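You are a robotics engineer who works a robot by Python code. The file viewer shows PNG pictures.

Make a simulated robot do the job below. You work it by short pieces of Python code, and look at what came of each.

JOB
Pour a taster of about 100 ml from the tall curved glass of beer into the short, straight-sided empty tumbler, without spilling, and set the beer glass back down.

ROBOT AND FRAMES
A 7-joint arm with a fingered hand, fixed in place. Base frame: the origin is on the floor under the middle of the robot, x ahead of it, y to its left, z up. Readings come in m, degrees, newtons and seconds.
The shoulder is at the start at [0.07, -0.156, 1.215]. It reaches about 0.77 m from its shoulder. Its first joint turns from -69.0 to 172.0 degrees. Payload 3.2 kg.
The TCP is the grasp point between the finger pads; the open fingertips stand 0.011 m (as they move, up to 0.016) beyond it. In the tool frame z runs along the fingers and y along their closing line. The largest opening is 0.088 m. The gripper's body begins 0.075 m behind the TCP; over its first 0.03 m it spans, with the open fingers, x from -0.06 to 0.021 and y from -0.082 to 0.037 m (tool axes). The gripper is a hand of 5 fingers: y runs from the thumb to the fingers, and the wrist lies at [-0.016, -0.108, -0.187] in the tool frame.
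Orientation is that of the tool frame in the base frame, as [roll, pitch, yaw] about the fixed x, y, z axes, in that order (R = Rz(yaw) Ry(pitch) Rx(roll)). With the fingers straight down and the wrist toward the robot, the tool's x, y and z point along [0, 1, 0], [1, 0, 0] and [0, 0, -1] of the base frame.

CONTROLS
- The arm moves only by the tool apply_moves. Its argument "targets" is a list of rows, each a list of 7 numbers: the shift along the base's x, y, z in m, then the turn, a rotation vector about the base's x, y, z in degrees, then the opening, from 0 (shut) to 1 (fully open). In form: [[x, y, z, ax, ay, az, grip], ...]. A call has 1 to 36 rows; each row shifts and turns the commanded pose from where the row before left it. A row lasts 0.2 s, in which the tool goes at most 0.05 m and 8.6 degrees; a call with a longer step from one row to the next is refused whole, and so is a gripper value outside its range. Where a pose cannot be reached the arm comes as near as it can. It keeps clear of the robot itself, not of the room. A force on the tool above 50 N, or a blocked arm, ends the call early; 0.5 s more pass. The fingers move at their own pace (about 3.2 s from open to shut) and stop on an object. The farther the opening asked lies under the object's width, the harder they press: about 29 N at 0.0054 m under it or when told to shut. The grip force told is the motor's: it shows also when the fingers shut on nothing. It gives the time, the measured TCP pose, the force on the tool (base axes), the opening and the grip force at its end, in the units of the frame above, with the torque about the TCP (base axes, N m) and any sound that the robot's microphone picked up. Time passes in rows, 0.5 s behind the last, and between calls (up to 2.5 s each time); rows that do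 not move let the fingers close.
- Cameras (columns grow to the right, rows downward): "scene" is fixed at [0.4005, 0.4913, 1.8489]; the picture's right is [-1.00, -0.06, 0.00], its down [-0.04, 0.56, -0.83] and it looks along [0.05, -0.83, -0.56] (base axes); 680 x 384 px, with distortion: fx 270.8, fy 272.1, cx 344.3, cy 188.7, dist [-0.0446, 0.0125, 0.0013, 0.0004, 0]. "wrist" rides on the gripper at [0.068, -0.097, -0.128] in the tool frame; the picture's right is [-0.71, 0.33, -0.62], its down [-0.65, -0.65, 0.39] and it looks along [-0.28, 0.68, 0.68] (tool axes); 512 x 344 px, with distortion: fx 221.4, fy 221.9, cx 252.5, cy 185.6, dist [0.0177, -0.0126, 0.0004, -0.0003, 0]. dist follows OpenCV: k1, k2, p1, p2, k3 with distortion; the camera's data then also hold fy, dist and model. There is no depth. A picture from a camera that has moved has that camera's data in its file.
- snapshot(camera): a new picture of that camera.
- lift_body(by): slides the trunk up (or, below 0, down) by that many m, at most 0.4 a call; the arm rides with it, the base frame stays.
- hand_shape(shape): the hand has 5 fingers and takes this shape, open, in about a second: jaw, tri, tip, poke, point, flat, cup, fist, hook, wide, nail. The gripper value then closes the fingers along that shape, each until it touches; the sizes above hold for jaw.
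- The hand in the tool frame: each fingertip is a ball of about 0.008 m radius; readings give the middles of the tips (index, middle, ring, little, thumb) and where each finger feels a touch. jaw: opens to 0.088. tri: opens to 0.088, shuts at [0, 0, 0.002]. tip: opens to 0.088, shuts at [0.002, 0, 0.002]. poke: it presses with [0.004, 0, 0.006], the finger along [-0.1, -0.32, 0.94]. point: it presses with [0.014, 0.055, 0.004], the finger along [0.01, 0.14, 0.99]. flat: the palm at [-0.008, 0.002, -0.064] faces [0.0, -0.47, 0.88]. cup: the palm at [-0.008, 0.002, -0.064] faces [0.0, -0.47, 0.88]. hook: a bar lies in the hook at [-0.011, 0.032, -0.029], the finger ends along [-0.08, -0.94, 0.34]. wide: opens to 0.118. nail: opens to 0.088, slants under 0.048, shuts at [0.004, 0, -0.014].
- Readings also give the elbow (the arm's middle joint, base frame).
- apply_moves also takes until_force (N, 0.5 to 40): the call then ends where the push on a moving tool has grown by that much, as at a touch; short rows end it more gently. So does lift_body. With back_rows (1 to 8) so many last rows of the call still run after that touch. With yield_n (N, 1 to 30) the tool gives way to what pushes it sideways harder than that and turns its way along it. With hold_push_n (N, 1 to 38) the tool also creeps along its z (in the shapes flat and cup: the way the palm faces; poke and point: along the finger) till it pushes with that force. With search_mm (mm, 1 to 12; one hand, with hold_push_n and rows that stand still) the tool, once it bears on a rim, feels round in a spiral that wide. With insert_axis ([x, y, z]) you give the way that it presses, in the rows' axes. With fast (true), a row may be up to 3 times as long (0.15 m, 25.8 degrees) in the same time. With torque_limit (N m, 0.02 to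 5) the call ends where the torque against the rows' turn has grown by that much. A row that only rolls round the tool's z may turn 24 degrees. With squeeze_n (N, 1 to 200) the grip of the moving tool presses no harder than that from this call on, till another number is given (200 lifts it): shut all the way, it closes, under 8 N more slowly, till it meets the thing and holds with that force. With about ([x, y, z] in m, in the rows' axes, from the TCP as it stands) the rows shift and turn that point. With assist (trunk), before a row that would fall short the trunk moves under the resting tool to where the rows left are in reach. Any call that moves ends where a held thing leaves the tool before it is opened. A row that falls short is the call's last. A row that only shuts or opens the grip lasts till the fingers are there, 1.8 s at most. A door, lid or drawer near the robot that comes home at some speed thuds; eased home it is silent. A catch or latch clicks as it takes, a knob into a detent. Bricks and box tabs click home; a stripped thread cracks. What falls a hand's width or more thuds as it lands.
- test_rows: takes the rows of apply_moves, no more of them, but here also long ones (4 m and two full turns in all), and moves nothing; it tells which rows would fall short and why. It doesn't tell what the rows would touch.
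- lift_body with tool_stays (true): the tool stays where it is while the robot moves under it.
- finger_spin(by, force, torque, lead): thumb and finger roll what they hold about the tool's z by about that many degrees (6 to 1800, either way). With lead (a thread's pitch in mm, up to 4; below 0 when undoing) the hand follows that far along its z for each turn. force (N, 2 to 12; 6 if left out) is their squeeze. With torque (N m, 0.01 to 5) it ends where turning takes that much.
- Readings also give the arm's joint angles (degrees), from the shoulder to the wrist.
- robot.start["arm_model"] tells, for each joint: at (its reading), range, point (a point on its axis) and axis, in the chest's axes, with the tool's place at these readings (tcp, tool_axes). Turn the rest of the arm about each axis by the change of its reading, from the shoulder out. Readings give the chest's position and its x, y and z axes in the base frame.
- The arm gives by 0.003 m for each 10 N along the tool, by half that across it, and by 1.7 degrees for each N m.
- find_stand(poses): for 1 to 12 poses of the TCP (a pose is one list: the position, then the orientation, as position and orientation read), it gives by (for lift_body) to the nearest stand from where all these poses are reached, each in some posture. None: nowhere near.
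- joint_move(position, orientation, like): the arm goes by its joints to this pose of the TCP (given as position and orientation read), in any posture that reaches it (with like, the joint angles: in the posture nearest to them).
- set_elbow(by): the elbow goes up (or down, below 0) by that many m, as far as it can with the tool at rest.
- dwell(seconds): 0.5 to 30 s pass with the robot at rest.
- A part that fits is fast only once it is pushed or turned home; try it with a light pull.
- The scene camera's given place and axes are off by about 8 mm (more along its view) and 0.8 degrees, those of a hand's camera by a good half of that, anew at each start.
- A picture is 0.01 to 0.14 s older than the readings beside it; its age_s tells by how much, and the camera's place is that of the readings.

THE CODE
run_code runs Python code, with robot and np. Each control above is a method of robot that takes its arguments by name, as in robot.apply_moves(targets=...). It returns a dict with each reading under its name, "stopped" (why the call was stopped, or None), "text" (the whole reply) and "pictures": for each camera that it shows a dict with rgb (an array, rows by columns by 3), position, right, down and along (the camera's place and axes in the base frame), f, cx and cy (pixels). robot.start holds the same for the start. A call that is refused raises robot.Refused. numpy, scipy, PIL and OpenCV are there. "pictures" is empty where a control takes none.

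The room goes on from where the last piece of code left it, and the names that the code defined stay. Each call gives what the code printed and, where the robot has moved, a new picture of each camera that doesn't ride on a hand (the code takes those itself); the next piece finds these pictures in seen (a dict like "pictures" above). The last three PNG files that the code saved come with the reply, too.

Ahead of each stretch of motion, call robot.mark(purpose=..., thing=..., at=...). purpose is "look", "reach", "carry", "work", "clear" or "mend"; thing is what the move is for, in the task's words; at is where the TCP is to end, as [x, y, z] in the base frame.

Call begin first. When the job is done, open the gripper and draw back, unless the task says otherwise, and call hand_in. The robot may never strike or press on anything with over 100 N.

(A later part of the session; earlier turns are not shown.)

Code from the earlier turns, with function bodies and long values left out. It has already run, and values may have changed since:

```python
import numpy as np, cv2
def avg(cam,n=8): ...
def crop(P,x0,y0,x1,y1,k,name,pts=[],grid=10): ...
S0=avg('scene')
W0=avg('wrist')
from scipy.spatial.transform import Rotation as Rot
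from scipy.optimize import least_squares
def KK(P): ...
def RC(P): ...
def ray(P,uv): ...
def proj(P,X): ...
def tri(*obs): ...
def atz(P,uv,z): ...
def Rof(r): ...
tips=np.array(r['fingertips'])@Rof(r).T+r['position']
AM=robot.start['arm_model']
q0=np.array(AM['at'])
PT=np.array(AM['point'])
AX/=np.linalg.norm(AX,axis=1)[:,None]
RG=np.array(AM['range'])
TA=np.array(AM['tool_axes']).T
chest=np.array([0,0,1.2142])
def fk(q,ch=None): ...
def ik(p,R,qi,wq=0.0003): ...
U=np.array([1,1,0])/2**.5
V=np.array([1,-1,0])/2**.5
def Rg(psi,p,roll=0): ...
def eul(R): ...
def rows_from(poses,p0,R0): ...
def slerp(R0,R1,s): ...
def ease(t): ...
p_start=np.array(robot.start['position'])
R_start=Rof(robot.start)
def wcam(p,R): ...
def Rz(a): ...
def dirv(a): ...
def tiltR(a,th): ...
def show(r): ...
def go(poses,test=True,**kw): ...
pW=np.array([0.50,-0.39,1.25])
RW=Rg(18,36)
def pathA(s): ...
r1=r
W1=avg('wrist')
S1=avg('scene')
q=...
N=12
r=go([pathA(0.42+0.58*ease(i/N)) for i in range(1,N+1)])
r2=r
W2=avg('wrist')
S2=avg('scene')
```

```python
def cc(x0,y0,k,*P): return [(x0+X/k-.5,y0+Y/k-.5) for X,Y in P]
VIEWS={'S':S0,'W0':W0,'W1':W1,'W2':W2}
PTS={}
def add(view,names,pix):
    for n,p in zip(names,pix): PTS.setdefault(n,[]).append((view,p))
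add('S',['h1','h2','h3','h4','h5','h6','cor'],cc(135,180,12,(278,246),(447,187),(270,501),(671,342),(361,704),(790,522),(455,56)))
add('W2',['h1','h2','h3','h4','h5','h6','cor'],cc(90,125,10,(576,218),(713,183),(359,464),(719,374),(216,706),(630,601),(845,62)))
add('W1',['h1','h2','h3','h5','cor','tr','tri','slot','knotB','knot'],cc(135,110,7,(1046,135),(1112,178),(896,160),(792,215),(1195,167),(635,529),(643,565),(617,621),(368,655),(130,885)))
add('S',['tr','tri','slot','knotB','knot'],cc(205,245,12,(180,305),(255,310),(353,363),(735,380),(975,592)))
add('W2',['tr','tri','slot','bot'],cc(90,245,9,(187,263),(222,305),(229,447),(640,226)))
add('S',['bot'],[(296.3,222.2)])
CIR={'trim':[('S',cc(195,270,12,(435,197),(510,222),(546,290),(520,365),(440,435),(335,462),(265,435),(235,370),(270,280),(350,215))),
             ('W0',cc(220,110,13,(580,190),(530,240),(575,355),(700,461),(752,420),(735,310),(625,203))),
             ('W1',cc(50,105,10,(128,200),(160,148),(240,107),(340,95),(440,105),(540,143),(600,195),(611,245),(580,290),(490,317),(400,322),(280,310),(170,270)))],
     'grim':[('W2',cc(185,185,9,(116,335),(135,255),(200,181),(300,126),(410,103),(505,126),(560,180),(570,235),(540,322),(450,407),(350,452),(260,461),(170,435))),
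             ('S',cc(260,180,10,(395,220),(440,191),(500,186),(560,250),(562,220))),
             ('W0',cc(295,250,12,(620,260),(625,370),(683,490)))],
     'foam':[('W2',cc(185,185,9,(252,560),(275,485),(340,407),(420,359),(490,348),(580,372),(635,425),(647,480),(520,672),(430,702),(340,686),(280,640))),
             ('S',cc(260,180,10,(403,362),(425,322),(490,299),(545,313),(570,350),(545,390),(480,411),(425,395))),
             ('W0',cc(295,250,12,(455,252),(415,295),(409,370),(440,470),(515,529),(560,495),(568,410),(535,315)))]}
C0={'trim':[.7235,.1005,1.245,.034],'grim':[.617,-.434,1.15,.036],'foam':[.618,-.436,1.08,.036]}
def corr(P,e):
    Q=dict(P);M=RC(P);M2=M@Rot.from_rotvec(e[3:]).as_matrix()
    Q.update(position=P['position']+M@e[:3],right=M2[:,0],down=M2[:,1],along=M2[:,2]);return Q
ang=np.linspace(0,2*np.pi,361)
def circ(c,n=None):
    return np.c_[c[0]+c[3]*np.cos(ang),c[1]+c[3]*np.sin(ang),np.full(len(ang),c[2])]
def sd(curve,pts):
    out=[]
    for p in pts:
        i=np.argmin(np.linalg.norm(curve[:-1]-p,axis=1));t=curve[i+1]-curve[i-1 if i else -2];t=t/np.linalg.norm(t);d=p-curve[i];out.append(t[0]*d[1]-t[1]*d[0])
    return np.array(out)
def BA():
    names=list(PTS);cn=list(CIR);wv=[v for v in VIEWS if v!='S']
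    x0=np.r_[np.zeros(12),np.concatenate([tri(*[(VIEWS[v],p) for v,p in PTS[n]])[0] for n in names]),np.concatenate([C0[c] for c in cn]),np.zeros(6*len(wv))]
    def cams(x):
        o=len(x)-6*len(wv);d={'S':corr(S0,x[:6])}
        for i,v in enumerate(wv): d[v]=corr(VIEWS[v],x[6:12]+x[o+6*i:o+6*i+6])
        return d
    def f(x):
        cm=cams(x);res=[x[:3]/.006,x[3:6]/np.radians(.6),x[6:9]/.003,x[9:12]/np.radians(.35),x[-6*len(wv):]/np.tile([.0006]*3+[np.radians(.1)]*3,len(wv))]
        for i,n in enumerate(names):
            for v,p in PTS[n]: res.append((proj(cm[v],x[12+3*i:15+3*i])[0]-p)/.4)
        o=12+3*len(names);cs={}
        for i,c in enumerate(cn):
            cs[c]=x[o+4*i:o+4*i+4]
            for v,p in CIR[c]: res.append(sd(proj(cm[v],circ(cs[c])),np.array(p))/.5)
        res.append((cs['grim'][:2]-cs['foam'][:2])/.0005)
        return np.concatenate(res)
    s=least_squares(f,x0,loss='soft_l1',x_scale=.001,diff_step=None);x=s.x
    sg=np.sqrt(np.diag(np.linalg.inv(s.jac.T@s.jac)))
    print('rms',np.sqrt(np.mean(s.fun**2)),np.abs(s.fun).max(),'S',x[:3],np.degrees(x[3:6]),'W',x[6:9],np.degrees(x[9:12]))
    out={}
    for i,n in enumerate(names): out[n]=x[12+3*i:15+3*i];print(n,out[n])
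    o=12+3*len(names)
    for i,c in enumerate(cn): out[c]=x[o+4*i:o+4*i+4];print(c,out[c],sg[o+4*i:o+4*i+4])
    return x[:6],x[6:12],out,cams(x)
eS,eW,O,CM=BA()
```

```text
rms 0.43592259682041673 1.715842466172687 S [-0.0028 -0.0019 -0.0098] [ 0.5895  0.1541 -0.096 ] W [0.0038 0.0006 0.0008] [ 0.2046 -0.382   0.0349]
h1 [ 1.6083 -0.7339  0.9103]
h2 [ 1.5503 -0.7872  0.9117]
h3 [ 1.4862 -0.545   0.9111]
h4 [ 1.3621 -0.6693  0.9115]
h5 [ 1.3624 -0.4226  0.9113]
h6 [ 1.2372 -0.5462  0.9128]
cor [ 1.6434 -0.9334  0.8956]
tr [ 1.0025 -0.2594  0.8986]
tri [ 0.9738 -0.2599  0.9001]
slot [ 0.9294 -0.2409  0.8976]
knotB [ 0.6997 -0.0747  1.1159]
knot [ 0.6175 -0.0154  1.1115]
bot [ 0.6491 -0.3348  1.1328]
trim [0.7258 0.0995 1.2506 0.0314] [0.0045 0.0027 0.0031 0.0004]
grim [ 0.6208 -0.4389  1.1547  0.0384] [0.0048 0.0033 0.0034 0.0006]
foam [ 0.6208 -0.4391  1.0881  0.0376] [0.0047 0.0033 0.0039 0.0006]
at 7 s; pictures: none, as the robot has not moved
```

```python
def prof(P,pix,c):
    out=[]
    for uv in pix:
        o,d=ray(P,uv);t=((c[:2]-o[:2])@d[:2])/(d[:2]@d[:2]);X=o+t*d;out.append((round(X[2],4),round(np.linalg.norm(X[:2]-c[:2]),4)))
    return np.array(out)
g=O['grim']
print(prof(CM['W0'],cc(295,250,12,(200,347),(280,322),(370,290),(450,250),(540,233),(620,228)),g).tolist())
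print(prof(CM['W0'],cc(295,250,12,(255,503),(330,507),(420,522),(520,543),(600,541),(700,520)),g).tolist())
print(prof(CM['S'],cc(260,180,10,(388,225),(392,300),(400,365),(428,430),(445,500),(470,590)),g).tolist())
print(prof(CM['S'],cc(260,180,10,(574,300),(572,360),(566,430),(562,500),(562,560)),g).tolist())
print(prof(CM['W2'],cc(185,185,9,(155,460),(190,535),(245,610),(300,675),(360,745),(450,860),(600,260),(630,340),(648,430)),g).tolist())
for z in (.9,.91,.92): print('foot',[np.linalg.norm(atz(CM['W2'],p,z)[:2]-g[:2]) for p in cc(185,185,9,(675,1137),(740,1110),(785,1040))])
for v,ps in (('S',[(66,383),(195,307.5),(260,269),(359.5,212),(398,190)]),('W0',[(219,0),(254.5,110),(309,275),(326.5,329.5)]),('W1',[(135,144),(255.5,241),(330,300),(382,343)]),('W2',[(323,334),(385,321.5)])):
    print(v,[[round(atz(CM[v],p,z)@V,4) for p in ps] for z in (1.10,1.11,1.12)])
t=O['trim']
print(prof(CM['W1'],cc(50,105,10,(128,270),(175,480),(225,700),(278,880),(623,270),(627,500),(630,700),(628,840)),t).tolist())
for z in (1.10,1.11,1.12): print('tfoot',[np.linalg.norm(atz(CM['W1'],p,z)[:2]-t[:2]).round(4) for p in cc(50,105,10,(340,915),(440,933),(540,917))],[np.linalg.norm(atz(CM['S'],p,z)[:2]-t[:2]).round(4) for p in cc(195,270,12,(500,812),(600,775),(655,705))])
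crop(W2,0,120,70,220,10,'a.png');crop(S0,0,195,55,285,12,'b.png');crop(S1,300,140,480,260,7,'c.png',grid=20);
```

```text
[[0.987, 0.021], [1.0202, 0.0251], [1.056, 0.0305], [1.0875, 0.0382], [1.1186, 0.039], [1.1439, 0.0371]]
[[0.9963, 0.0253], [1.0241, 0.0282], [1.0551, 0.0341], [1.0873, 0.0413], [1.1129, 0.0421], [1.1443, 0.0386]]
[[1.165, 0.0374], [1.1247, 0.0393], [1.0882, 0.039], [1.0486, 0.0298], [1.0055, 0.0256], [0.9472, 0.0183]]
[[1.1148, 0.0403], [1.0809, 0.0376], [1.0402, 0.0326], [0.9978, 0.0284], [0.9601, 0.0263]]
[[1.1391, 0.04], [1.1199, 0.0411], [1.0959, 0.0394], [1.0718, 0.0367], [1.0432, 0.0333], [0.9918, 0.0286], [1.1378, 0.0404], [1.1169, 0.0412], [1.0922, 0.0394]]
foot [np.float64(0.03579511333004139), np.float64(0.036837067121838554), np.float64(0.035405248722695036)]
foot [np.float64(0.03996540133841193), np.float64(0.0410753784609978), np.float64(0.0387350152013687)]
foot [np.float64(0.044171825900839394), np.float64(0.04532881340585152), np.float64(0.04228730523230795)]
S [[np.float64(0.5936), np.float64(0.597), np.float64(0.602), np.float64(0.602), np.float64(0.6012)], [np.float64(0.5848), np.float64(0.5882), np.float64(0.5931), np.float64(0.5931), np.float64(0.5923)], [np.float64(0.5761), np.float64(0.5794), np.float64(0.5842), np.float64(0.5843), np.float64(0.5835)]]
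W0 [[np.float64(0.6055), np.float64(0.6024), np.float64(0.6048), np.float64(0.603)], [np.float64(0.5929), np.float64(0.5899), np.float64(0.5922), np.float64(0.5905)], [np.float64(0.5803), np.float64(0.5774), np.float64(0.5796), np.float64(0.5779)]]
W1 [[np.float64(0.5982), np.float64(0.5982), np.float64(0.601), np.float64(0.599)], [np.float64(0.5899), np.float64(0.5899), np.float64(0.5926), np.float64(0.5907)], [np.float64(0.5816), np.float64(0.5816), np.float64(0.5842), np.float64(0.5824)]]
W2 [[np.float64(0.5951), np.float64(0.5946)], [np.float64(0.5923), np.float64(0.5917)], [np.float64(0.5894), np.float64(0.5889)]]
[[1.2394, 0.0323], [1.1991, 0.0319], [1.1499, 0.0313], [1.1023, 0.029], [1.2423, 0.0318], [1.1932, 0.0307], [1.1436, 0.0296], [1.1042, 0.0279]]
tfoot [np.float64(0.0228), np.float64(0.0189), np.float64(0.0203)] [np.float64(0.0247), np.float64(0.0238), np.float64(0.0263)]
tfoot [np.float64(0.028), np.float64(0.0277), np.float64(0.0282)] [np.float64(0.0297), np.float64(0.0301), np.float64(0.0301)]
tfoot [np.float64(0.0349), np.float64(0.0366), np.float64(0.0366)] [np.float64(0.0353), np.float64(0.0364), np.float64(0.0347)]
at 7 s; pictures: a.png, b.png, c.png
```

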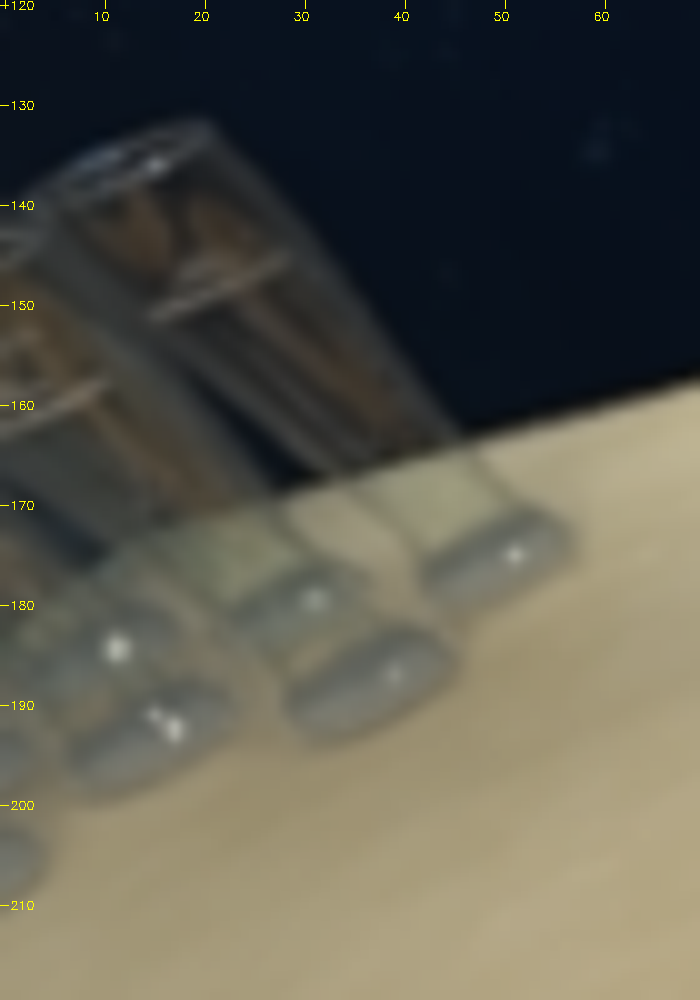

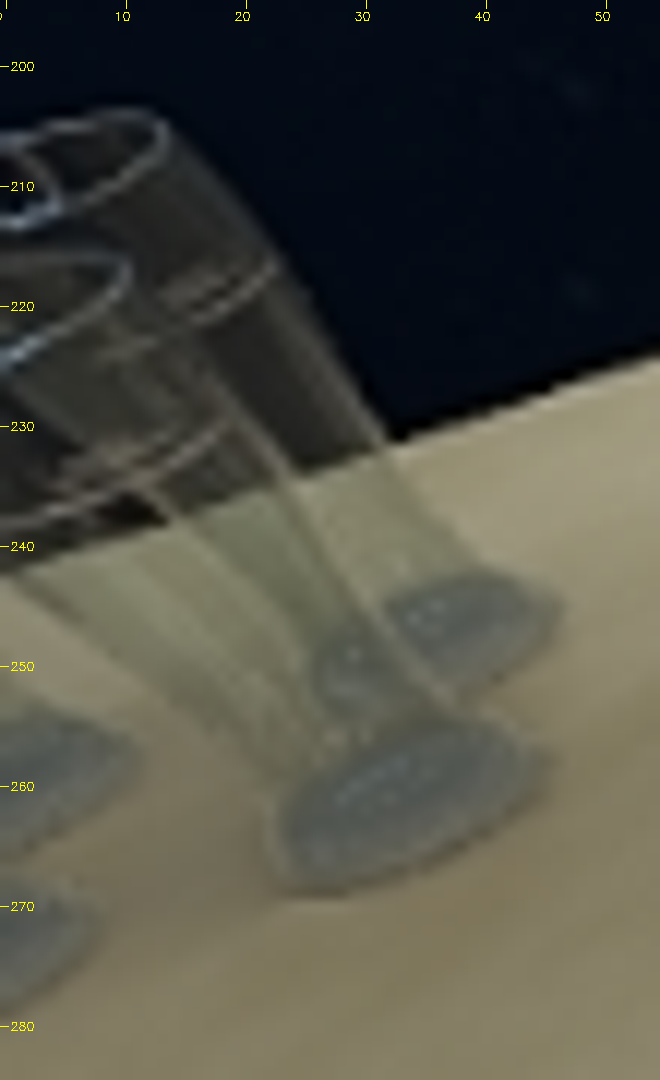

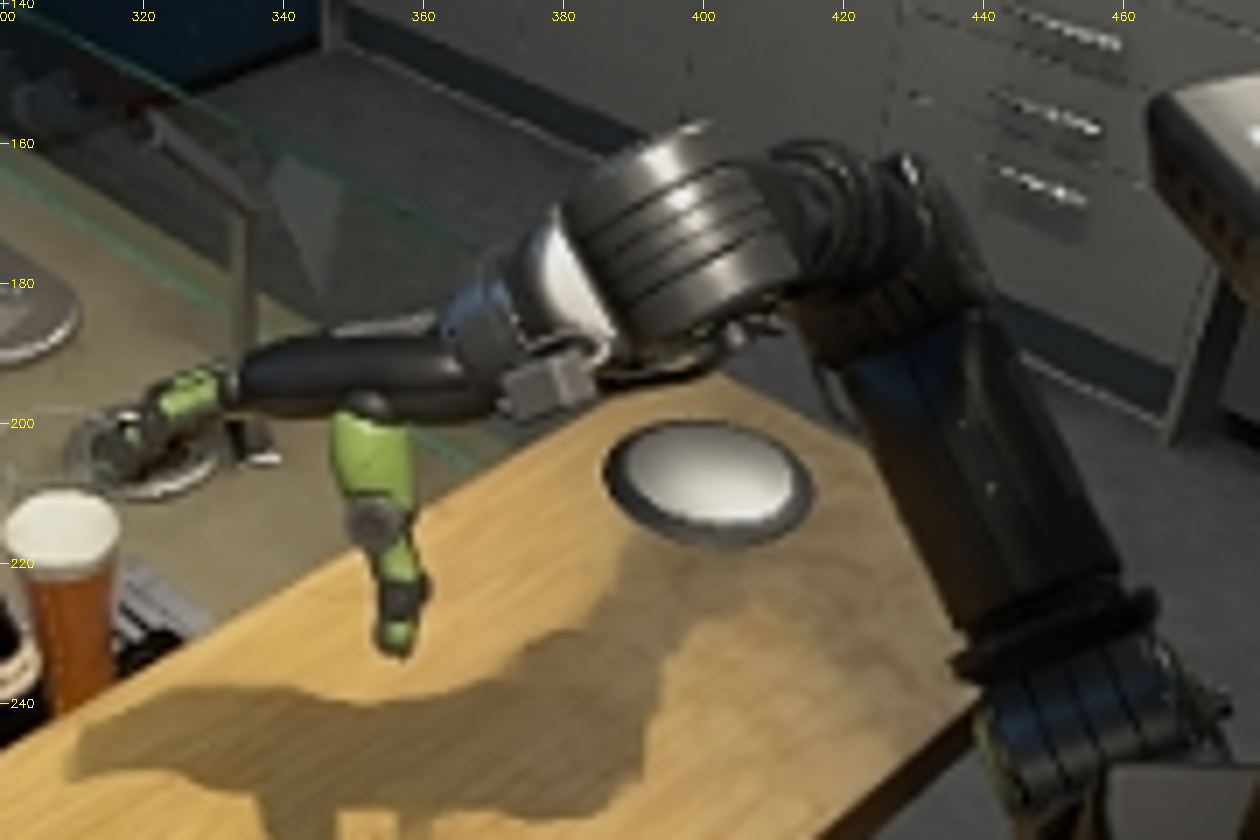

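```python
def dbox(X):
    X=np.atleast_2d(X);v=X@V;u=X@U
    dv=np.maximum(0,np.maximum(v-.592,.255-v));dz=np.maximum(0,X[:,2]-1.11);du=np.maximum(0,-.29-u)
    return np.sqrt(dv**2+dz**2+du**2)
def axes(q):
    R=np.eye(3);A=[]
    for i in range(7):
        A.append(R@AX[i]);R=R@Rot.from_rotvec(AX[i]*np.radians(q[i]-q0[i])).as_matrix()
    return np.array(A)
def clear(q):
    p,R,pts=fk(q);A=axes(q);w=pts[5];e=pts[3]
    a=A[5];b=A[4];c=np.cross(a,b);an=ang[::10]
    H=np.concatenate([w+s*a+.043*(np.outer(np.cos(an),b)+np.outer(np.sin(an),c)) for s in(-.04,0,.04)])
    F=np.linspace(w,e,30)
    hand=np.array([[-.061,-.108+.6*s,-.187+.8*s] for s in np.linspace(.05,.2,8)])@R.T+p
    return round(dbox(H).min(),3),round(dbox(F).min()-.037,3),round(dbox(hand).min()-.005,3),round(dbox(e)[0]-.055,3)
qn=np.array(r2['joint angles'])
for psi in (40,50,57):
  for pit,ro,z in ((26,-4,1.095),(26,-4,1.085),(22,-4,1.09),(28,0,1.08),(25,-8,1.09)):
    R=Rg(psi,pit,ro);p=np.r_[g[:2],z]+.004*dirv(psi);q=qn.copy()
    for s in np.linspace(.1,1,10): q,e1,e2=ik(pW+(p-pW)*s,slerp(RW,R,s),q)
    print(psi,pit,ro,z,q.round(0),fk(q)[2][3].round(3),fk(q)[2][5].round(3),*clear(q),'thumb dz',round(-R[2,1]*.045,4))
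# hand outline in tool frame
def onplane(P,uv,p,R,x):
    o,d=ray(P,uv);o=R.T@(o-p);d=R.T@d;return o+d*(x-o[0])/d[0]
for n,uv in (('palm edge',(403,245)),('palm edge',(412,245)),('palm edge',(424,240.5)),('mcp',(398,242)),('pip',(389.5,258)),('thumb in',(424.5,243)),('thumb in',(430,252)),('thumb in',(430.5,262))):
    print(n,onplane(CM['S'],uv,p_start,R_start,.012 if 'thumb' not in n else 0))
```

```text
40 26 -4 1.095 [ 101.   83.   67.   77.  136.    8. -153.] [ 0.127 -0.399  1.214] [ 0.418 -0.463  1.155] 0.006 0.014 0.061 0.049 thumb dz -0.0031
40 26 -4 1.085 [  93.   83.   73.   76.  142.    8. -159.] [ 0.128 -0.399  1.21 ] [ 0.418 -0.463  1.145] 0.001 0.004 0.061 0.045 thumb dz -0.0031
40 22 -4 1.09 [  65.   83.  104.   76.  153.    8. -172.] [ 0.125 -0.399  1.196] [ 0.415 -0.466  1.137] 0.0 -0.003 0.061 0.031 thumb dz -0.0031
40 28 0 1.08 [ 105.   81.   61.   75.  132.   11. -146.] [ 0.133 -0.397  1.218] [ 0.422 -0.465  1.153] 0.013 0.014 0.061 0.053 thumb dz -0.0
40 25 -8 1.09 [137.  74.  17.  77.  71. -11. -77.] [ 0.141 -0.393  1.25 ] [ 0.415 -0.461  1.139] 0.0 0.001 0.061 0.085 thumb dz -0.0063
50 26 -4 1.095 [  52.   77.  127.   65.  141.   27. -172.] [ 0.141 -0.393  1.18 ] [ 0.425 -0.498  1.155] 0.027 0.013 0.088 0.015 thumb dz -0.0031
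50 26 -4 1.085 [  44.   75.  136.   64.  138.   28. -172.] [ 0.142 -0.391  1.17 ] [ 0.425 -0.498  1.145] 0.027 0.003 0.088 0.005 thumb dz -0.0031
50 22 -4 1.09 [  36.   73.  147.   63.  137.   29. -172.] [ 0.141 -0.388  1.157] [ 0.423 -0.5    1.14 ] 0.027 -0.004 0.088 -0.008 thumb dz -0.0031
50 28 0 1.08 [  75.   78.   97.   62.  148.   28. -172.] [ 0.149 -0.392  1.197] [ 0.43  -0.499  1.153] 0.029 0.016 0.088 0.032 thumb dz -0.0
50 25 -8 1.09 [  35.   74.  147.   66.  134.   26. -172.] [ 0.137 -0.39   1.161] [ 0.422 -0.493  1.144] 0.024 0.0 0.086 -0.004 thumb dz -0.0063
57 26 -4 1.095 [  45.   68.  147.   55.  127.   42. -172.] [ 0.162 -0.38   1.156] [ 0.433 -0.517  1.16 ] 0.049 0.009 0.104 -0.009 thumb dz -0.0031
57 26 -4 1.085 [  44.   68.  147.   55.  127.   41. -172.] [ 0.161 -0.38   1.154] [ 0.434 -0.515  1.152] 0.047 0.005 0.103 -0.011 thumb dz -0.0031
57 22 -4 1.09 [  44.   68.  147.   55.  130.   41. -172.] [ 0.161 -0.38   1.154] [ 0.432 -0.517  1.149] 0.045 0.003 0.101 -0.011 thumb dz -0.0031
57 28 0 1.08 [  49.   66.  144.   50.  125.   46. -172.] [ 0.172 -0.376  1.156] [ 0.439 -0.522  1.153] 0.054 0.007 0.108 -0.009 thumb dz -0.0
57 25 -8 1.09 [  42.   70.  147.   59.  128.   37. -172.] [ 0.153 -0.384  1.157] [ 0.43  -0.509  1.154] 0.041 0.008 0.098 -0.008 thumb dz -0.0063
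palm edge [ 0.012   0.0206 -0.0645]
palm edge [ 0.012   0.0051 -0.0654]
palm edge [ 0.012  -0.0137 -0.0772]
mcp [ 0.012   0.0301 -0.0711]
pip [ 0.012   0.0408 -0.0305]
thumb in [ 0.     -0.0196 -0.0599]
thumb in [ 0.     -0.0333 -0.0381]
thumb in [ 0.     -0.0389 -0.0119]
at 7 s; pictures: none, as the robot has not moved
```

```python
def ik_el(p,R,qi,ez):
    def f(q):
        a,b,pt=fk(q); return np.r_[(a-p)*10,Rot.from_matrix(b@R.T).as_rotvec(),(pt[3][2]-ez)*.3,(q-qi)*1e-6]
    s=least_squares(f,qi,bounds=(RG[:,0],RG[:,1])); return s.x
print(proj(CM['S'],tips))
qa=np.array([135,65,20,65,10,-30,-20.])
for psi in (42,48,54):
  for pit,ro,z in ((28,-2,1.072),(28,-2,1.06),(24,-2,1.08),(31,-3,1.06)):
    for ez in (1.26,1.285):
        R=Rg(psi,pit,ro);p=np.r_[g[:2],z]+.005*dirv(psi);q=ik_el(p,R,qa,ez)
        print(psi,pit,ro,z,q.round(0),fk(q)[2][3].round(3),fk(q)[2][5].round(3),*clear(q))
```

```text
[[383.1313 267.6568]
 [381.1194 261.1032]
 [381.502  253.3592]
 [383.9278 240.0735]
 [436.6944 267.2156]]
42 28 -2 1.072 [134.  70.  15.  73.  44. -13. -43.] [ 0.155 -0.386  1.26 ] [ 0.423 -0.469  1.142] 0.005 0.008 0.066 0.095
42 28 -2 1.072 [137.  61.   2.  73.  70. -19. -58.] [ 0.173 -0.372  1.285] [ 0.423 -0.469  1.142] 0.002 0.01 0.066 0.12
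42 28 -2 1.06 [132.  68.  14.  72.  55. -15. -52.] [ 0.162 -0.383  1.26 ] [ 0.423 -0.469  1.13 ] 0.0 -0.001 0.066 0.095
42 28 -2 1.06 [134.  59.   0.  72.  77. -22. -62.] [ 0.182 -0.368  1.285] [ 0.423 -0.469  1.13 ] 0.0 0.0 0.066 0.12
42 24 -2 1.08 [134.  70.  14.  73.  55. -16. -51.] [ 0.155 -0.386  1.26 ] [ 0.419 -0.473  1.137] 0.0 0.005 0.066 0.095
42 24 -2 1.08 [137.  61.   0.  73.  76. -23. -61.] [ 0.174 -0.372  1.285] [ 0.419 -0.473  1.137] 0.0 0.006 0.066 0.12
42 31 -3 1.06 [133.  69.  15.  73.  45. -11. -46.] [ 0.159 -0.385  1.26 ] [ 0.424 -0.465  1.137] 0.002 0.003 0.065 0.095
42 31 -3 1.06 [136.  60.   2.  73.  72. -18. -62.] [ 0.177 -0.37   1.285] [ 0.424 -0.465  1.137] 0.0 0.005 0.065 0.12
48 28 -2 1.072 [129.  67.  16.  66.  39. -24. -37.] [ 0.169 -0.38   1.26 ] [ 0.427 -0.49   1.142] 0.011 0.015 0.082 0.095
48 28 -2 1.072 [132.  56.  -1.  66.  65. -30. -48.] [ 0.191 -0.362  1.285] [ 0.427 -0.49   1.142] 0.016 0.018 0.082 0.12
48 28 -2 1.06 [127.  65.  14.  65.  48. -25. -43.] [ 0.177 -0.377  1.26 ] [ 0.427 -0.49   1.13 ] 0.005 0.006 0.082 0.095
48 28 -2 1.06 [129.  53.  -4.  65.  74. -34. -53.] [ 0.203 -0.355  1.285] [ 0.427 -0.49   1.13 ] 0.007 0.009 0.082 0.12
48 24 -2 1.08 [129.  66.  14.  65.  47. -27. -41.] [ 0.17 -0.38  1.26] [ 0.424 -0.493  1.137] 0.011 0.012 0.082 0.095
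48 24 -2 1.08 [131.  55.  -3.  65.  71. -34. -50.] [ 0.194 -0.361  1.285] [ 0.424 -0.493  1.137] 0.012 0.015 0.082 0.12
48 31 -3 1.06 [128.  66.  16.  66.  39. -22. -39.] [ 0.172 -0.379  1.26 ] [ 0.428 -0.486  1.137] 0.006 0.01 0.081 0.095
48 31 -3 1.06 [131.  55.  -1.  66.  66. -29. -52.] [ 0.195 -0.36   1.285] [ 0.428 -0.486  1.137] 0.012 0.013 0.081 0.12
54 28 -2 1.072 [123.  61.  13.  56.  44. -36. -37.] [ 0.191 -0.369  1.26 ] [ 0.433 -0.51   1.142] 0.023 0.022 0.099 0.095
54 28 -2 1.072 [122.  42. -17.  57.  84. -50. -46.] [ 0.235 -0.329  1.285] [ 0.433 -0.51   1.142] 0.027 0.026 0.099 0.12
54 28 -2 1.06 [121.  58.   9.  55.  54. -38. -41.] [ 0.201 -0.363  1.26 ] [ 0.433 -0.51   1.13 ] 0.019 0.013 0.099 0.095
54 28 -2 1.06 [118.  41. -19.  56.  90. -52. -48.] [ 0.243 -0.324  1.277] [ 0.433 -0.51   1.13 ] 0.02 0.017 0.099 0.112
54 24 -2 1.08 [122.  60.  11.  56.  52. -40. -39.] [ 0.194 -0.367  1.26 ] [ 0.431 -0.514  1.137] 0.023 0.019 0.099 0.095
54 24 -2 1.08 [120.  41. -20.  56.  91. -55. -46.] [ 0.241 -0.325  1.281] [ 0.431 -0.514  1.137] 0.025 0.023 0.099 0.116
54 31 -3 1.06 [122.  60.  13.  57.  45. -34. -39.] [ 0.193 -0.368  1.26 ] [ 0.434 -0.505  1.137] 0.019 0.018 0.098 0.095
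54 31 -3 1.06 [120.  40. -20.  57.  89. -50. -49.] [ 0.243 -0.322  1.285] [ 0.434 -0.505  1.137] 0.023 0.022 0.098 0.12
at 7 s; pictures: none, as the robot has not moved
```

```python
PSI=54;RGr=Rg(PSI,28,-2);pG=np.r_[g[:2],1.071]+.005*dirv(PSI)
pP=pG-0.10*dirv(PSI)+[0,0,0.085]
qG=ik_el(pG,RGr,qa,1.262)
q=qG.copy()
for s in np.linspace(0,1,11)[1:]: q,_,_=ik(pG+(pP-pG)*s,RGr,q)
qP=q;print('pre',pP,qP.round(1),fk(qP)[2][3],clear(qP))
HB=np.array([[x,y,z] for x in(-.061,0,.024) for y in(-.077,0,.077) for z in(-.06,.005)])
for s in np.linspace(0,1,11):
    q=qn+(qP-qn)*s;p,R,pt=fk(q);X=HB@R.T+p
    d=np.sqrt(np.maximum(0,np.linalg.norm(X[:,:2]-g[:2],axis=1)-.041)**2+np.maximum(0,X[:,2]-1.155)**2).min()
    print(round(s,1),p,pt[3],*clear(q),'glass',round(d,3),'hand-counter',dbox(X).min().round(3))
def sim(poses,q,every=4):
    for k,(p,R,_) in enumerate(poses):
        qo=q;q,e1,e2=ik(p,R,q)
        if k%every==every-1 or k==len(poses)-1: print(k,np.round(p,3),q.round(0),'step',np.abs(q-qo).max().round(1),round(e1,4),round(e2,1),fk(q)[2][3].round(2),fk(q)[2][5].round(2),*clear(q))
    return q
print('lift');pL=pG+[0,0,.26]
q=sim([(pG+(pL-pG)*s,RGr,0) for s in np.linspace(0,1,13)[1:]],qG)
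print('carry');pC=np.array([.75,.03,1.33]);RCa=Rg(42,28,-2)
q=sim([(pL+(pC-pL)*s,slerp(RGr,RCa,s),0) for s in np.linspace(0,1,25)[1:]],q,3)
print('pour');a=42+78;P=[]
for th in np.linspace(0,85,18)[1:]:
    Rt=tiltR(a,th);lip=t[:3]+[0,0,0.02+.145*max(0,1-th/62)]-dirv(a)*(0.01+0.02*max(0,1-th/62))
    P.append((lip-Rt@(dirv(a)*.038+[0,0,.084]),Rt@RCa,0))
q=sim(P,q,3)
```

```text
pre [ 0.565  -0.5157  1.156 ] [138.4  61.7  -5.5  44.8  37.4 -53.1 -23. ] [ 0.1676 -0.3754  1.2823] (np.float64(0.092), np.float64(0.094), np.float64(0.128), np.float64(0.117))
0.0 [ 0.5006 -0.3879  1.2522] [ 0.065  -0.4042  1.1889] 0.18 0.042 0.106 0.024 glass 0.1 hand-counter 0.09
0.1 [ 0.5438 -0.3977  1.2382] [ 0.0766 -0.405   1.1997] 0.154 0.053 0.102 0.035 glass 0.053 hand-counter 0.075
0.2 [ 0.579  -0.4109  1.2202] [ 0.088  -0.4048  1.2101] 0.124 0.063 0.096 0.045 glass 0.022 hand-counter 0.062
0.3 [ 0.6053 -0.4269  1.2007] [ 0.0992 -0.4037  1.2201] 0.092 0.073 0.083 0.055 glass 0.0 hand-counter 0.068
0.4 [ 0.6225 -0.4445  1.1817] [ 0.11   -0.4018  1.2298] 0.062 0.083 0.067 0.065 glass 0.0 hand-counter 0.072
0.5 [ 0.6307 -0.4626  1.1654] [ 0.1206 -0.3991  1.2391] 0.041 0.06 0.065 0.074 glass 0.0 hand-counter 0.085
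0.6 [ 0.6305 -0.4794  1.1532] [ 0.1307 -0.3957  1.2481] 0.036 0.047 0.076 0.083 glass 0.0 hand-counter 0.101
0.7 [ 0.623 -0.494  1.146] [ 0.1405 -0.3916  1.2569] 0.04 0.045 0.091 0.092 glass 0.0 hand-counter 0.112
0.8 [ 0.609  -0.5051  1.1441] [ 0.1499 -0.3868  1.2655] 0.052 0.052 0.104 0.101 glass 0.013 hand-counter 0.117
0.9 [ 0.5893 -0.5125  1.1474] [ 0.1589 -0.3814  1.274 ] 0.068 0.069 0.116 0.109 glass 0.028 hand-counter 0.114
1.0 [ 0.565  -0.5157  1.156 ] [ 0.1676 -0.3754  1.2823] 0.092 0.094 0.128 0.117 glass 0.043 hand-counter 0.102
lift
3 [ 0.624 -0.435  1.158] [141.  55.  -2.  59.  41. -38. -25.] step 3.3 0.0 0.0 [ 0.18 -0.36  1.31] [ 0.43 -0.51  1.23] 0.087 0.096 0.115 0.143
7 [ 0.624 -0.435  1.244] [148.  47.  -9.  54.  38. -44. -12.] step 3.3 0.0 0.0 [ 0.18 -0.34  1.34] [ 0.43 -0.51  1.31] 0.163 0.173 0.175 0.176
11 [ 0.624 -0.435  1.331] [144.  40. -11.  37.  37. -55.   2.] step 6.0 0.0 0.0 [ 0.2  -0.32  1.35] [ 0.43 -0.51  1.4 ] 0.242 0.202 0.245 0.184
carry
2 [ 0.64  -0.377  1.331] [155.  34. -12.  57.  37. -42.   2.] step 5.1 0.0 0.0 [ 0.18 -0.3   1.39] [ 0.45 -0.45  1.4 ] 0.237 0.239 0.227 0.221
5 [ 0.655 -0.319  1.331] [158.  28. -10.  68.  39. -32.   4.] step 3.1 0.0 0.0 [ 0.18 -0.28  1.41] [ 0.46 -0.38  1.4 ] 0.234 0.253 0.209 0.241
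8 [ 0.671 -0.261  1.331] [158.  21.  -8.  74.  41. -24.   8.] step 2.5 0.0 0.0 [ 0.18 -0.25  1.42] [ 0.48 -0.32  1.4 ] 0.233 0.253 0.194 0.254
11 [ 0.687 -0.202  1.33 ] [157.  12.  -5.  76.  44. -18.  14.] step 3.1 0.0 0.0 [ 0.19 -0.21  1.43] [ 0.49 -0.26  1.4 ] 0.232 0.253 0.182 0.262
14 [ 0.703 -0.144  1.33 ] [154.   1.  -6.  75.  46. -15.  23.] step 3.9 0.0 0.0 [ 0.2  -0.16  1.43] [ 0.5  -0.19  1.4 ] 0.231 0.253 0.176 0.261
17 [ 0.718 -0.086  1.33 ] [150. -12. -10.  69.  48. -16.  35.] step 4.7 0.0 0.0 [ 0.22 -0.11  1.41] [ 0.52 -0.13  1.4 ] 0.232 0.253 0.175 0.248
20 [ 0.734 -0.028  1.33 ] [143. -23. -18.  60.  43. -20.  55.] step 8.7 0.0 0.0 [ 0.23 -0.07  1.38] [ 0.53 -0.07  1.4 ] 0.238 0.24 0.174 0.224
23 [0.75 0.03 1.33] [135. -23. -12.  42.   6. -25.  91.] step 10.6 0.0 0.0 [ 0.25 -0.06  1.36] [ 0.55 -0.    1.4 ] 0.236 0.213 0.174 0.195
pour
2 [0.768 0.027 1.309] [131. -23.  -8.  43. -31. -18. 111.] step 15.2 0.0 0.0 [ 0.26 -0.06  1.34] [0.56 0.01 1.36] 0.19 0.198 0.161 0.18
5 [0.773 0.017 1.292] [130. -23.  -6.  49. -88. -17. 154.] step 18.5 0.0 0.0 [ 0.26 -0.06  1.34] [0.56 0.01 1.32] 0.154 0.169 0.153 0.178
8 [0.777 0.011 1.278] [ 128.  -20.    1.   53. -126.  -27.  172.] step 11.3 0.0 0.0 [ 0.27 -0.07  1.34] [0.56 0.   1.28] 0.108 0.129 0.141 0.171
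11 [0.777 0.011 1.266] [ 124.  -17.    5.   54. -145.  -38.  172.] step 4.9 0.0 0.0 [ 0.28 -0.08  1.32] [ 0.56 -0.    1.24] 0.072 0.092 0.119 0.158
14 [0.776 0.012 1.286] [ 123.  -19.   -0.   53. -153.  -43.  171.] step 2.5 0.0 0.0 [ 0.28 -0.07  1.32] [ 0.57 -0.01  1.23] 0.072 0.087 0.131 0.153
16 [0.774 0.016 1.301] [ 122.  -20.   -4.   52. -158.  -46.  170.] step 2.4 0.0 0.0 [ 0.28 -0.07  1.32] [ 0.57 -0.01  1.24] 0.078 0.089 0.144 0.15
at 7 s; pictures: none, as the robot has not moved
```

```python
def rod(a,th):
    K=np.array([[0,-a[2],a[1]],[a[2],0,-a[0]],[-a[1],a[0],0]]);return np.eye(3)+np.sin(th)*K+(1-np.cos(th))*K@K
def fkj(q):
    R=np.eye(3);t_=np.zeros(3);P=[];A=[]
    for i in range(7):
        P.append(R@PT[i]+t_+chest);A.append(R@AX[i]);Ri=rod(AX[i],np.radians(q[i]-q0[i]));t_=t_+R@(PT[i]-Ri@PT[i]);R=R@Ri
    p=R@np.array(AM['tcp'])+t_+chest;P=np.array(P);A=np.array(A)
    return p,R@TA,np.r_[np.cross(A,p-P).T,A.T]
def ikf(p,R,q):
    q=q.copy()
    for it in range(8):
        a,b,J=fkj(q);E=R@b.T;e=np.r_[p-a,.5*np.array([E[2,1]-E[1,2],E[0,2]-E[2,0],E[1,0]-E[0,1]])]
        if np.abs(e).max()<1e-4:break
        q=np.clip(q+np.degrees(J.T@np.linalg.solve(J@J.T+1e-5*np.eye(6),e)),RG[:,0],RG[:,1])
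    return q,np.abs(e).max()
def bez(P,s):
    P=[np.array(x,float) for x in P]
    while len(P)>1:P=[a+(b-a)*s for a,b in zip(P[:-1],P[1:])]
    return P[0]
pP=pG-0.095*dirv(PSI)+[0,0,0.075]
def pathB(s,dp,dr): 
    b=np.sin(np.pi*s)
    return bez([pW,[.52,-.47,1.23],pP],s),Rg(18+(PSI-18)*s,36-8*s+dp*b,-2*s+dr*b),1.0
for de in (0,.06,.1):
  qs=ik_el(pW,RW,qn,1.19+de) if de else qn
  for dp,dr in ((0,0),(-8,0),(8,0),(16,0),(16,10),(25,10)):
    q=qs.copy();mx=0
    for s in np.linspace(0,1,25)[1:]:
        p,R,_=pathB(s,dp,dr);qo=q;q,e=ikf(p,R,q);mx=max(mx,np.abs(q-qo).max())
    q1=q
    for s in np.linspace(0,1,10)[1:]: q,e=ikf(pP+(pG-pP)*s,RGr,q)
    print(de,dp,dr,q1.round(0),round(mx,1),q.round(0),fk(q)[2][3].round(3),*clear(q))
```

```text
0 0 0 [ 110.   79.   62.   46.  164.   49. -172.] 17.0 [  53.   72.  128.   56.  140.   35. -172.] [ 0.158 -0.385  1.169] 0.039 0.001 0.096 0.004
0 -8 0 [ 110.   79.   62.   46.  164.   49. -172.] 17.1 [  53.   72.  128.   56.  140.   35. -172.] [ 0.158 -0.385  1.169] 0.039 0.001 0.096 0.004
0 8 0 [ 110.   79.   63.   46.  163.   49. -172.] 16.0 [  52.   72.  128.   56.  140.   35. -172.] [ 0.158 -0.385  1.169] 0.039 0.001 0.096 0.004
0 16 0 [ 108.   79.   65.   46.  162.   49. -172.] 14.7 [  52.   72.  128.   56.  140.   35. -172.] [ 0.158 -0.385  1.169] 0.039 0.001 0.096 0.004
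0 16 10 [ 107.   79.   67.   46.  161.   49. -172.] 12.6 [  52.   72.  129.   56.  139.   35. -172.] [ 0.157 -0.385  1.168] 0.039 0.001 0.096 0.003
0 25 10 [ 105.   79.   70.   46.  160.   49. -172.] 12.8 [  52.   72.  129.   56.  139.   35. -172.] [ 0.157 -0.385  1.168] 0.039 0.001 0.096 0.003
0.06 0 0 [  73.   79.  114.   46.  143.   52. -172.] 6.8 [  46.   70.  139.   56.  132.   37. -172.] [ 0.158 -0.383  1.16 ] 0.038 -0.001 0.098 -0.005
0.06 -8 0 [  79.   80.  105.   46.  147.   51. -172.] 7.8 [  47.   71.  136.   56.  134.   36. -172.] [ 0.158 -0.384  1.162] 0.038 -0.001 0.098 -0.003
0.06 8 0 [  67.   79.  122.   46.  140.   52. -172.] 7.0 [  45.   70.  140.   56.  131.   37. -172.] [ 0.158 -0.383  1.158] 0.038 -0.002 0.098 -0.007
0.06 16 0 [  63.   78.  129.   46.  137.   53. -172.] 7.3 [  44.   70.  142.   56.  130.   37. -172.] [ 0.158 -0.382  1.156] 0.038 -0.002 0.098 -0.009
0.06 16 10 [  57.   77.  138.   46.  132.   54. -172.] 6.6 [  44.   69.  143.   56.  129.   38. -172.] [ 0.158 -0.382  1.155] 0.038 -0.003 0.099 -0.01
0.06 25 10 [  52.   75.  147.   46.  127.   55. -172.] 7.0 [  43.   69.  145.   56.  128.   38. -172.] [ 0.158 -0.381  1.153] 0.038 -0.003 0.099 -0.012
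0.1 0 0 [  66.   78.  124.   46.  139.   52. -172.] 6.7 [  45.   70.  141.   56.  131.   37. -172.] [ 0.158 -0.383  1.158] 0.038 -0.002 0.098 -0.007
0.1 -8 0 [  74.   79.  112.   46.  144.   51. -172.] 8.4 [  46.   70.  138.   56.  133.   37. -172.] [ 0.158 -0.383  1.16 ] 0.038 -0.001 0.098 -0.005
0.1 8 0 [  59.   77.  134.   46.  135.   53. -172.] 7.0 [  44.   69.  143.   56.  130.   37. -172.] [ 0.158 -0.382  1.155] 0.038 -0.002 0.099 -0.01
0.1 16 0 [  55.   76.  142.   46.  131.   54. -172.] 7.2 [  43.   69.  144.   56.  128.   38. -172.] [ 0.158 -0.381  1.154] 0.038 -0.003 0.099 -0.011
0.1 16 10 [  52.   75.  147.   46.  127.   55. -172.] 6.3 [  43.   69.  145.   56.  128.   38. -172.] [ 0.158 -0.381  1.153] 0.038 -0.003 0.099 -0.012
0.1 25 10 [  52.   75.  147.   46.  127.   55. -172.] 7.6 [  43.   69.  145.   56.  128.   38. -172.] [ 0.158 -0.381  1.153] 0.038 -0.003 0.099 -0.012
at 7 s; pictures: none, as the robot has not moved
```

```python
def trial(path,qs=qn,verbose=False):
    q=qs.copy();mx=0;cl=[]
    for s in np.linspace(0,1,25)[1:]:
        p,R,_=path(s);qo=q;q,e=ikf(p,R,q);mx=max(mx,np.abs(q-qo).max());cl.append(clear(q))
        if verbose:
            X=HB@R.T+p;d=np.sqrt(np.maximum(0,np.linalg.norm(X[:,:2]-g[:2],axis=1)-.041)**2+np.maximum(0,X[:,2]-1.155)**2).min()
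            print(round(s,2),p.round(3),q.round(0),fk(q)[2][3].round(3),*cl[-1],'glass',round(d,3),'hand',dbox(X).min().round(3))
    q1=q
    for s in np.linspace(0,1,10)[1:]: q,e=ikf(pP+(pG-pP)*s,RGr,q)
    return q1.round(0),round(mx,1),np.min(cl,0),q.round(0),fk(q)[2][3].round(3),*clear(q)
for dp,dr in ((-16,0),(-24,0),(0,-20),(-10,-15),(-10,-25),(-16,-15),(-16,-25),(-24,-15),(0,-35)):
    print(dp,dr,*trial(lambda s:pathB(s,dp,dr)))
print('joint-like',*trial(lambda s:(pathB(s,0,0)[0],fk(qn+(qP-qn)*s)[1],1)))
for s in np.linspace(0,1,6):
    R=fk(qn+(qP-qn)*s)[1];print(s,np.degrees(np.arctan2(R[1,2],R[0,2])),np.degrees(np.arcsin(-R[2,2])),np.degrees(np.arcsin(-R[2,1])))
```

```text
-16 0 [ 110.   79.   62.   46.  163.   49. -172.] 23.7 [ 0.061 -0.005  0.073 -0.023] [  52.   72.  128.   56.  140.   35. -172.] [ 0.158 -0.385  1.169] 0.039 0.001 0.096 0.004
-24 0 [ 109.   79.   64.   46.  163.   49. -172.] 26.9 [ 0.04  -0.017  0.054 -0.035] [  52.   72.  128.   56.  140.   35. -172.] [ 0.158 -0.385  1.169] 0.039 0.001 0.096 0.004
0 -20 [ 111.   79.   61.   46.  164.   49. -172.] 18.1 [ 0.064  0.003  0.085 -0.015] [  53.   72.  128.   56.  140.   35. -172.] [ 0.158 -0.385  1.169] 0.039 0.001 0.096 0.004
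-10 -15 [ 110.   79.   62.   46.  164.   49. -172.] 21.0 [ 0.052 -0.006  0.071 -0.024] [  53.   72.  128.   56.  140.   35. -172.] [ 0.158 -0.385  1.169] 0.039 0.001 0.096 0.004
-10 -25 [ 110.   79.   62.   46.  164.   49. -172.] 27.0 [ 0.035 -0.01   0.062 -0.028] [  53.   72.  128.   56.  140.   35. -172.] [ 0.158 -0.385  1.169] 0.039 0.001 0.096 0.004
-16 -15 [ 110.   79.   62.   46.  164.   49. -172.] 61.5 [ 0.008 -0.012  0.059 -0.03 ] [  53.   72.  128.   56.  140.   35. -172.] [ 0.158 -0.385  1.169] 0.039 0.001 0.096 0.004
-16 -25 [ 110.   79.   62.   46.  163.   49. -172.] 33.6 [ 0.021 -0.034  0.052 -0.052] [  52.   72.  128.   56.  140.   35. -172.] [ 0.158 -0.385  1.169] 0.039 0.001 0.096 0.004
-24 -15 [ 112.   79.   59.   46.  164.   49. -172.] 97.3 [ 0.018 -0.033 -0.005 -0.051] [  53.   72.  127.   56.  140.   35. -172.] [ 0.158 -0.385  1.169] 0.039 0.001 0.096 0.004
0 -35 [ 117.   78.   53.   47.  164.   48. -172.] 48.4 [ 0.038 -0.006  0.069 -0.024] [  53.   72.  127.   56.  140.   35. -172.] [ 0.158 -0.385  1.17 ] 0.039 0.001 0.096 0.005
joint-like [ 112.   79.   60.   46.  164.   49. -172.] 30.7 [ 0.049 -0.002  0.063 -0.02 ] [  53.   72.  128.   56.  140.   35. -172.] [ 0.158 -0.385  1.169] 0.039 0.001 0.096 0.004
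0.0 18.177607245639763 35.886277541869454 0.026469488899805275
0.2 21.38482620933632 26.207393680927648 2.278930732959697
0.4 23.937803787439023 19.437155786420707 1.095946471371964
0.6000000000000001 29.37549414348896 16.684166026024876 -2.3882780897732188
0.8 39.08417573538881 19.47283729066526 -4.936769076969531
1.0 52.93692185415024 27.981493453044695 -2.0000245894972206
at 7 s; pictures: none, as the robot has not moved
```

```python
HB=np.array([[x,y,z] for x in(-.061,-.02,.024) for y in(.02,.05,.077) for z in(-.07,-.04,-.02 if x<-.05 else .005)]+[[x,y,z] for x in(-.013,.013) for y,z in((-.077,.005),(-.06,.005),(-.07,-.04),(-.04,-.04))]+[[-.06,y,z] for y,z in((0,-.065),(-.03,-.09),(-.05,-.12))])
def dglass(X): return np.sqrt(np.maximum(0,np.linalg.norm(X[:,:2]-g[:2],axis=1)-.041)**2+np.maximum(0,X[:,2]-1.155)**2).min()
for pJ,ps,pit in (([.54,-.47,1.24],46,24),([.53,-.47,1.25],48,22),([.53,-.48,1.26],48,18),([.52,-.46,1.25],50,22)):
    pJ=np.array(pJ);RJ=Rg(ps,pit,-2);q=qG.copy()
    for s in np.linspace(0,1,11)[1:]: q,_=ikf(pG+(pP-pG)*s,RGr,q)
    for s in np.linspace(0,1,11)[1:]: q,_=ikf(pP+(pJ-pP)*s,slerp(RGr,RJ,s),q)
    qJ=q;print(pJ,qJ.round(1))
    out=[]
    for s in np.linspace(0,1,21):
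        q=qn+(qJ-qn)*s;p,R,pt=fk(q);X=HB@R.T+p;out.append([*p,dglass(X),dbox(X).min(),*clear(q)])
    out=np.array(out);print(' min',out.min(0),'max',out.max(0)[:3])
```

```text
[ 0.54 -0.47  1.24] [170.   40.8 -38.   79.5  60.8 -41.9 -29.8]
 min [ 0.5006 -0.47    1.1483  0.      0.0302  0.048   0.042   0.036   0.024 ] max [ 0.6266 -0.3038  1.2522]
[ 0.53 -0.47  1.25] [170.   39.7 -40.7  78.6  63.6 -47.5 -30. ]
 min [ 0.5006 -0.47    1.1477  0.      0.0295  0.043   0.042   0.032   0.024 ] max [ 0.6259 -0.3003  1.2522]
[ 0.53 -0.48  1.26] [170.   42.8 -39.8  75.1  63.5 -49.4 -28.2]
 min [ 0.5006 -0.48    1.1565  0.      0.0423  0.043   0.042   0.039   0.024 ] max [ 0.6287 -0.3134  1.2522]
[ 0.52 -0.46  1.25] [170.   36.8 -43.5  81.1  67.1 -51.4 -32.4]
 min [ 0.5006 -0.46    1.1387  0.      0.0209  0.038   0.042   0.022   0.024 ] max [ 0.6219 -0.2846  1.2522]
at 7 s; pictures: none, as the robot has not moved
```

```python
def housing(q,rad=.04,hl=.04):
    p,R,pts=fk(q);A=axes(q);w=pts[5];a=A[5];b=A[4];c=np.cross(a,b);an=ang[::6]
    return np.concatenate([w+s*a+rad*(np.outer(np.cos(an),b)+np.outer(np.sin(an),c)) for s in(-hl,hl)]),a
for nm,P,rr,box,k in (('a.png',S0,robot.start,(420,135,550,250),8),('b.png',S1,r1,(340,135,450,225),10),('c.png',S2,r2,(340,150,450,225),10)):
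    q=np.array(rr['joint angles']);H,a=housing(q);off=np.array(rr['position'])-fk(q)[0];print(a,off)
    px=proj(CM['S'],H+off);n=len(px)//2
    crop(P,*box,k,nm,[(x,y,(255,0,0) if i<n else (0,255,255)) for i,(x,y) in enumerate(px)],grid=20)
for psi in (10,20,28,34,40):
  for pit,ro,z in ((30,0,1.085),(34,0,1.075)):
    R=Rg(psi,pit,ro);p=np.r_[g[:2],z]+.003*dirv(psi);q=qn.copy()
    for s in np.linspace(.05,1,20): q,e1=ikf(pW+(p-pW)*s,slerp(RW,R,s),q)
    print(psi,pit,ro,z,q.round(0),fk(q)[2][3].round(3),fk(q)[2][5].round(3),axes(q)[5].round(2),*clear(q))
```

```text
[-0.7097  0.4589 -0.5346] [-0.0015  0.0005 -0.0005]
[-0.4856  0.5703 -0.6625] [-0.0003 -0.0013 -0.0007]
[ 0.0462  0.8209 -0.5693] [ 0.0004 -0.0038 -0.0009]
10 30 0 1.085 [122.  77.  44.  92.  26.  41. -24.] [ 0.145 -0.393  1.238] [ 0.438 -0.362  1.164] [-0.3   0.27 -0.91] 0.0 0.017 -0.0 0.073
10 34 0 1.075 [121.  75.  44.  91.  31.  42. -29.] [ 0.151 -0.391  1.24 ] [ 0.444 -0.361  1.166] [-0.31  0.34 -0.89] 0.001 0.019 0.001 0.075
20 30 0 1.085 [124.  81.  43.  89.  31.  28. -36.] [ 0.131 -0.397  1.231] [ 0.427 -0.395  1.164] [-0.25  0.41 -0.88] 0.001 0.017 0.016 0.066
20 34 0 1.075 [123.  79.  43.  88.  37.  29. -43.] [ 0.137 -0.396  1.234] [ 0.433 -0.393  1.166] [-0.25  0.48 -0.84] 0.001 0.019 0.017 0.069
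28 30 0 1.085 [125.  82.  42.  85.  47.  17. -56.] [ 0.127 -0.398  1.229] [ 0.423 -0.422  1.164] [-0.18  0.65 -0.74] 0.0 0.018 0.032 0.064
28 34 0 1.075 [124.  80.  42.  84.  52.  20. -62.] [ 0.132 -0.397  1.232] [ 0.428 -0.419  1.166] [-0.18  0.7  -0.69] 0.0 0.019 0.033 0.067
34 30 0 1.085 [126.  81.  40.  81.  79.  11. -89.] [ 0.129 -0.398  1.231] [ 0.422 -0.443  1.164] [-0.02  0.95 -0.31] 0.001 0.021 0.046 0.066
34 34 0 1.075 [125.  80.  41.  80.  78.  14. -90.] [ 0.134 -0.396  1.233] [ 0.427 -0.44   1.166] [-0.03  0.94 -0.34] 0.003 0.023 0.047 0.068
40 30 0 1.085 [ 118.   80.   48.   75.  127.   12. -140.] [ 0.134 -0.397  1.227] [ 0.424 -0.464  1.164] [0.22 0.85 0.47] 0.022 0.024 0.061 0.062
40 34 0 1.075 [ 119.   79.   46.   75.  117.   14. -132.] [ 0.138 -0.395  1.23 ] [ 0.428 -0.46   1.166] [0.19 0.93 0.3 ] 0.024 0.026 0.061 0.065
at 7 s; pictures: a.png, b.png, c.png
```

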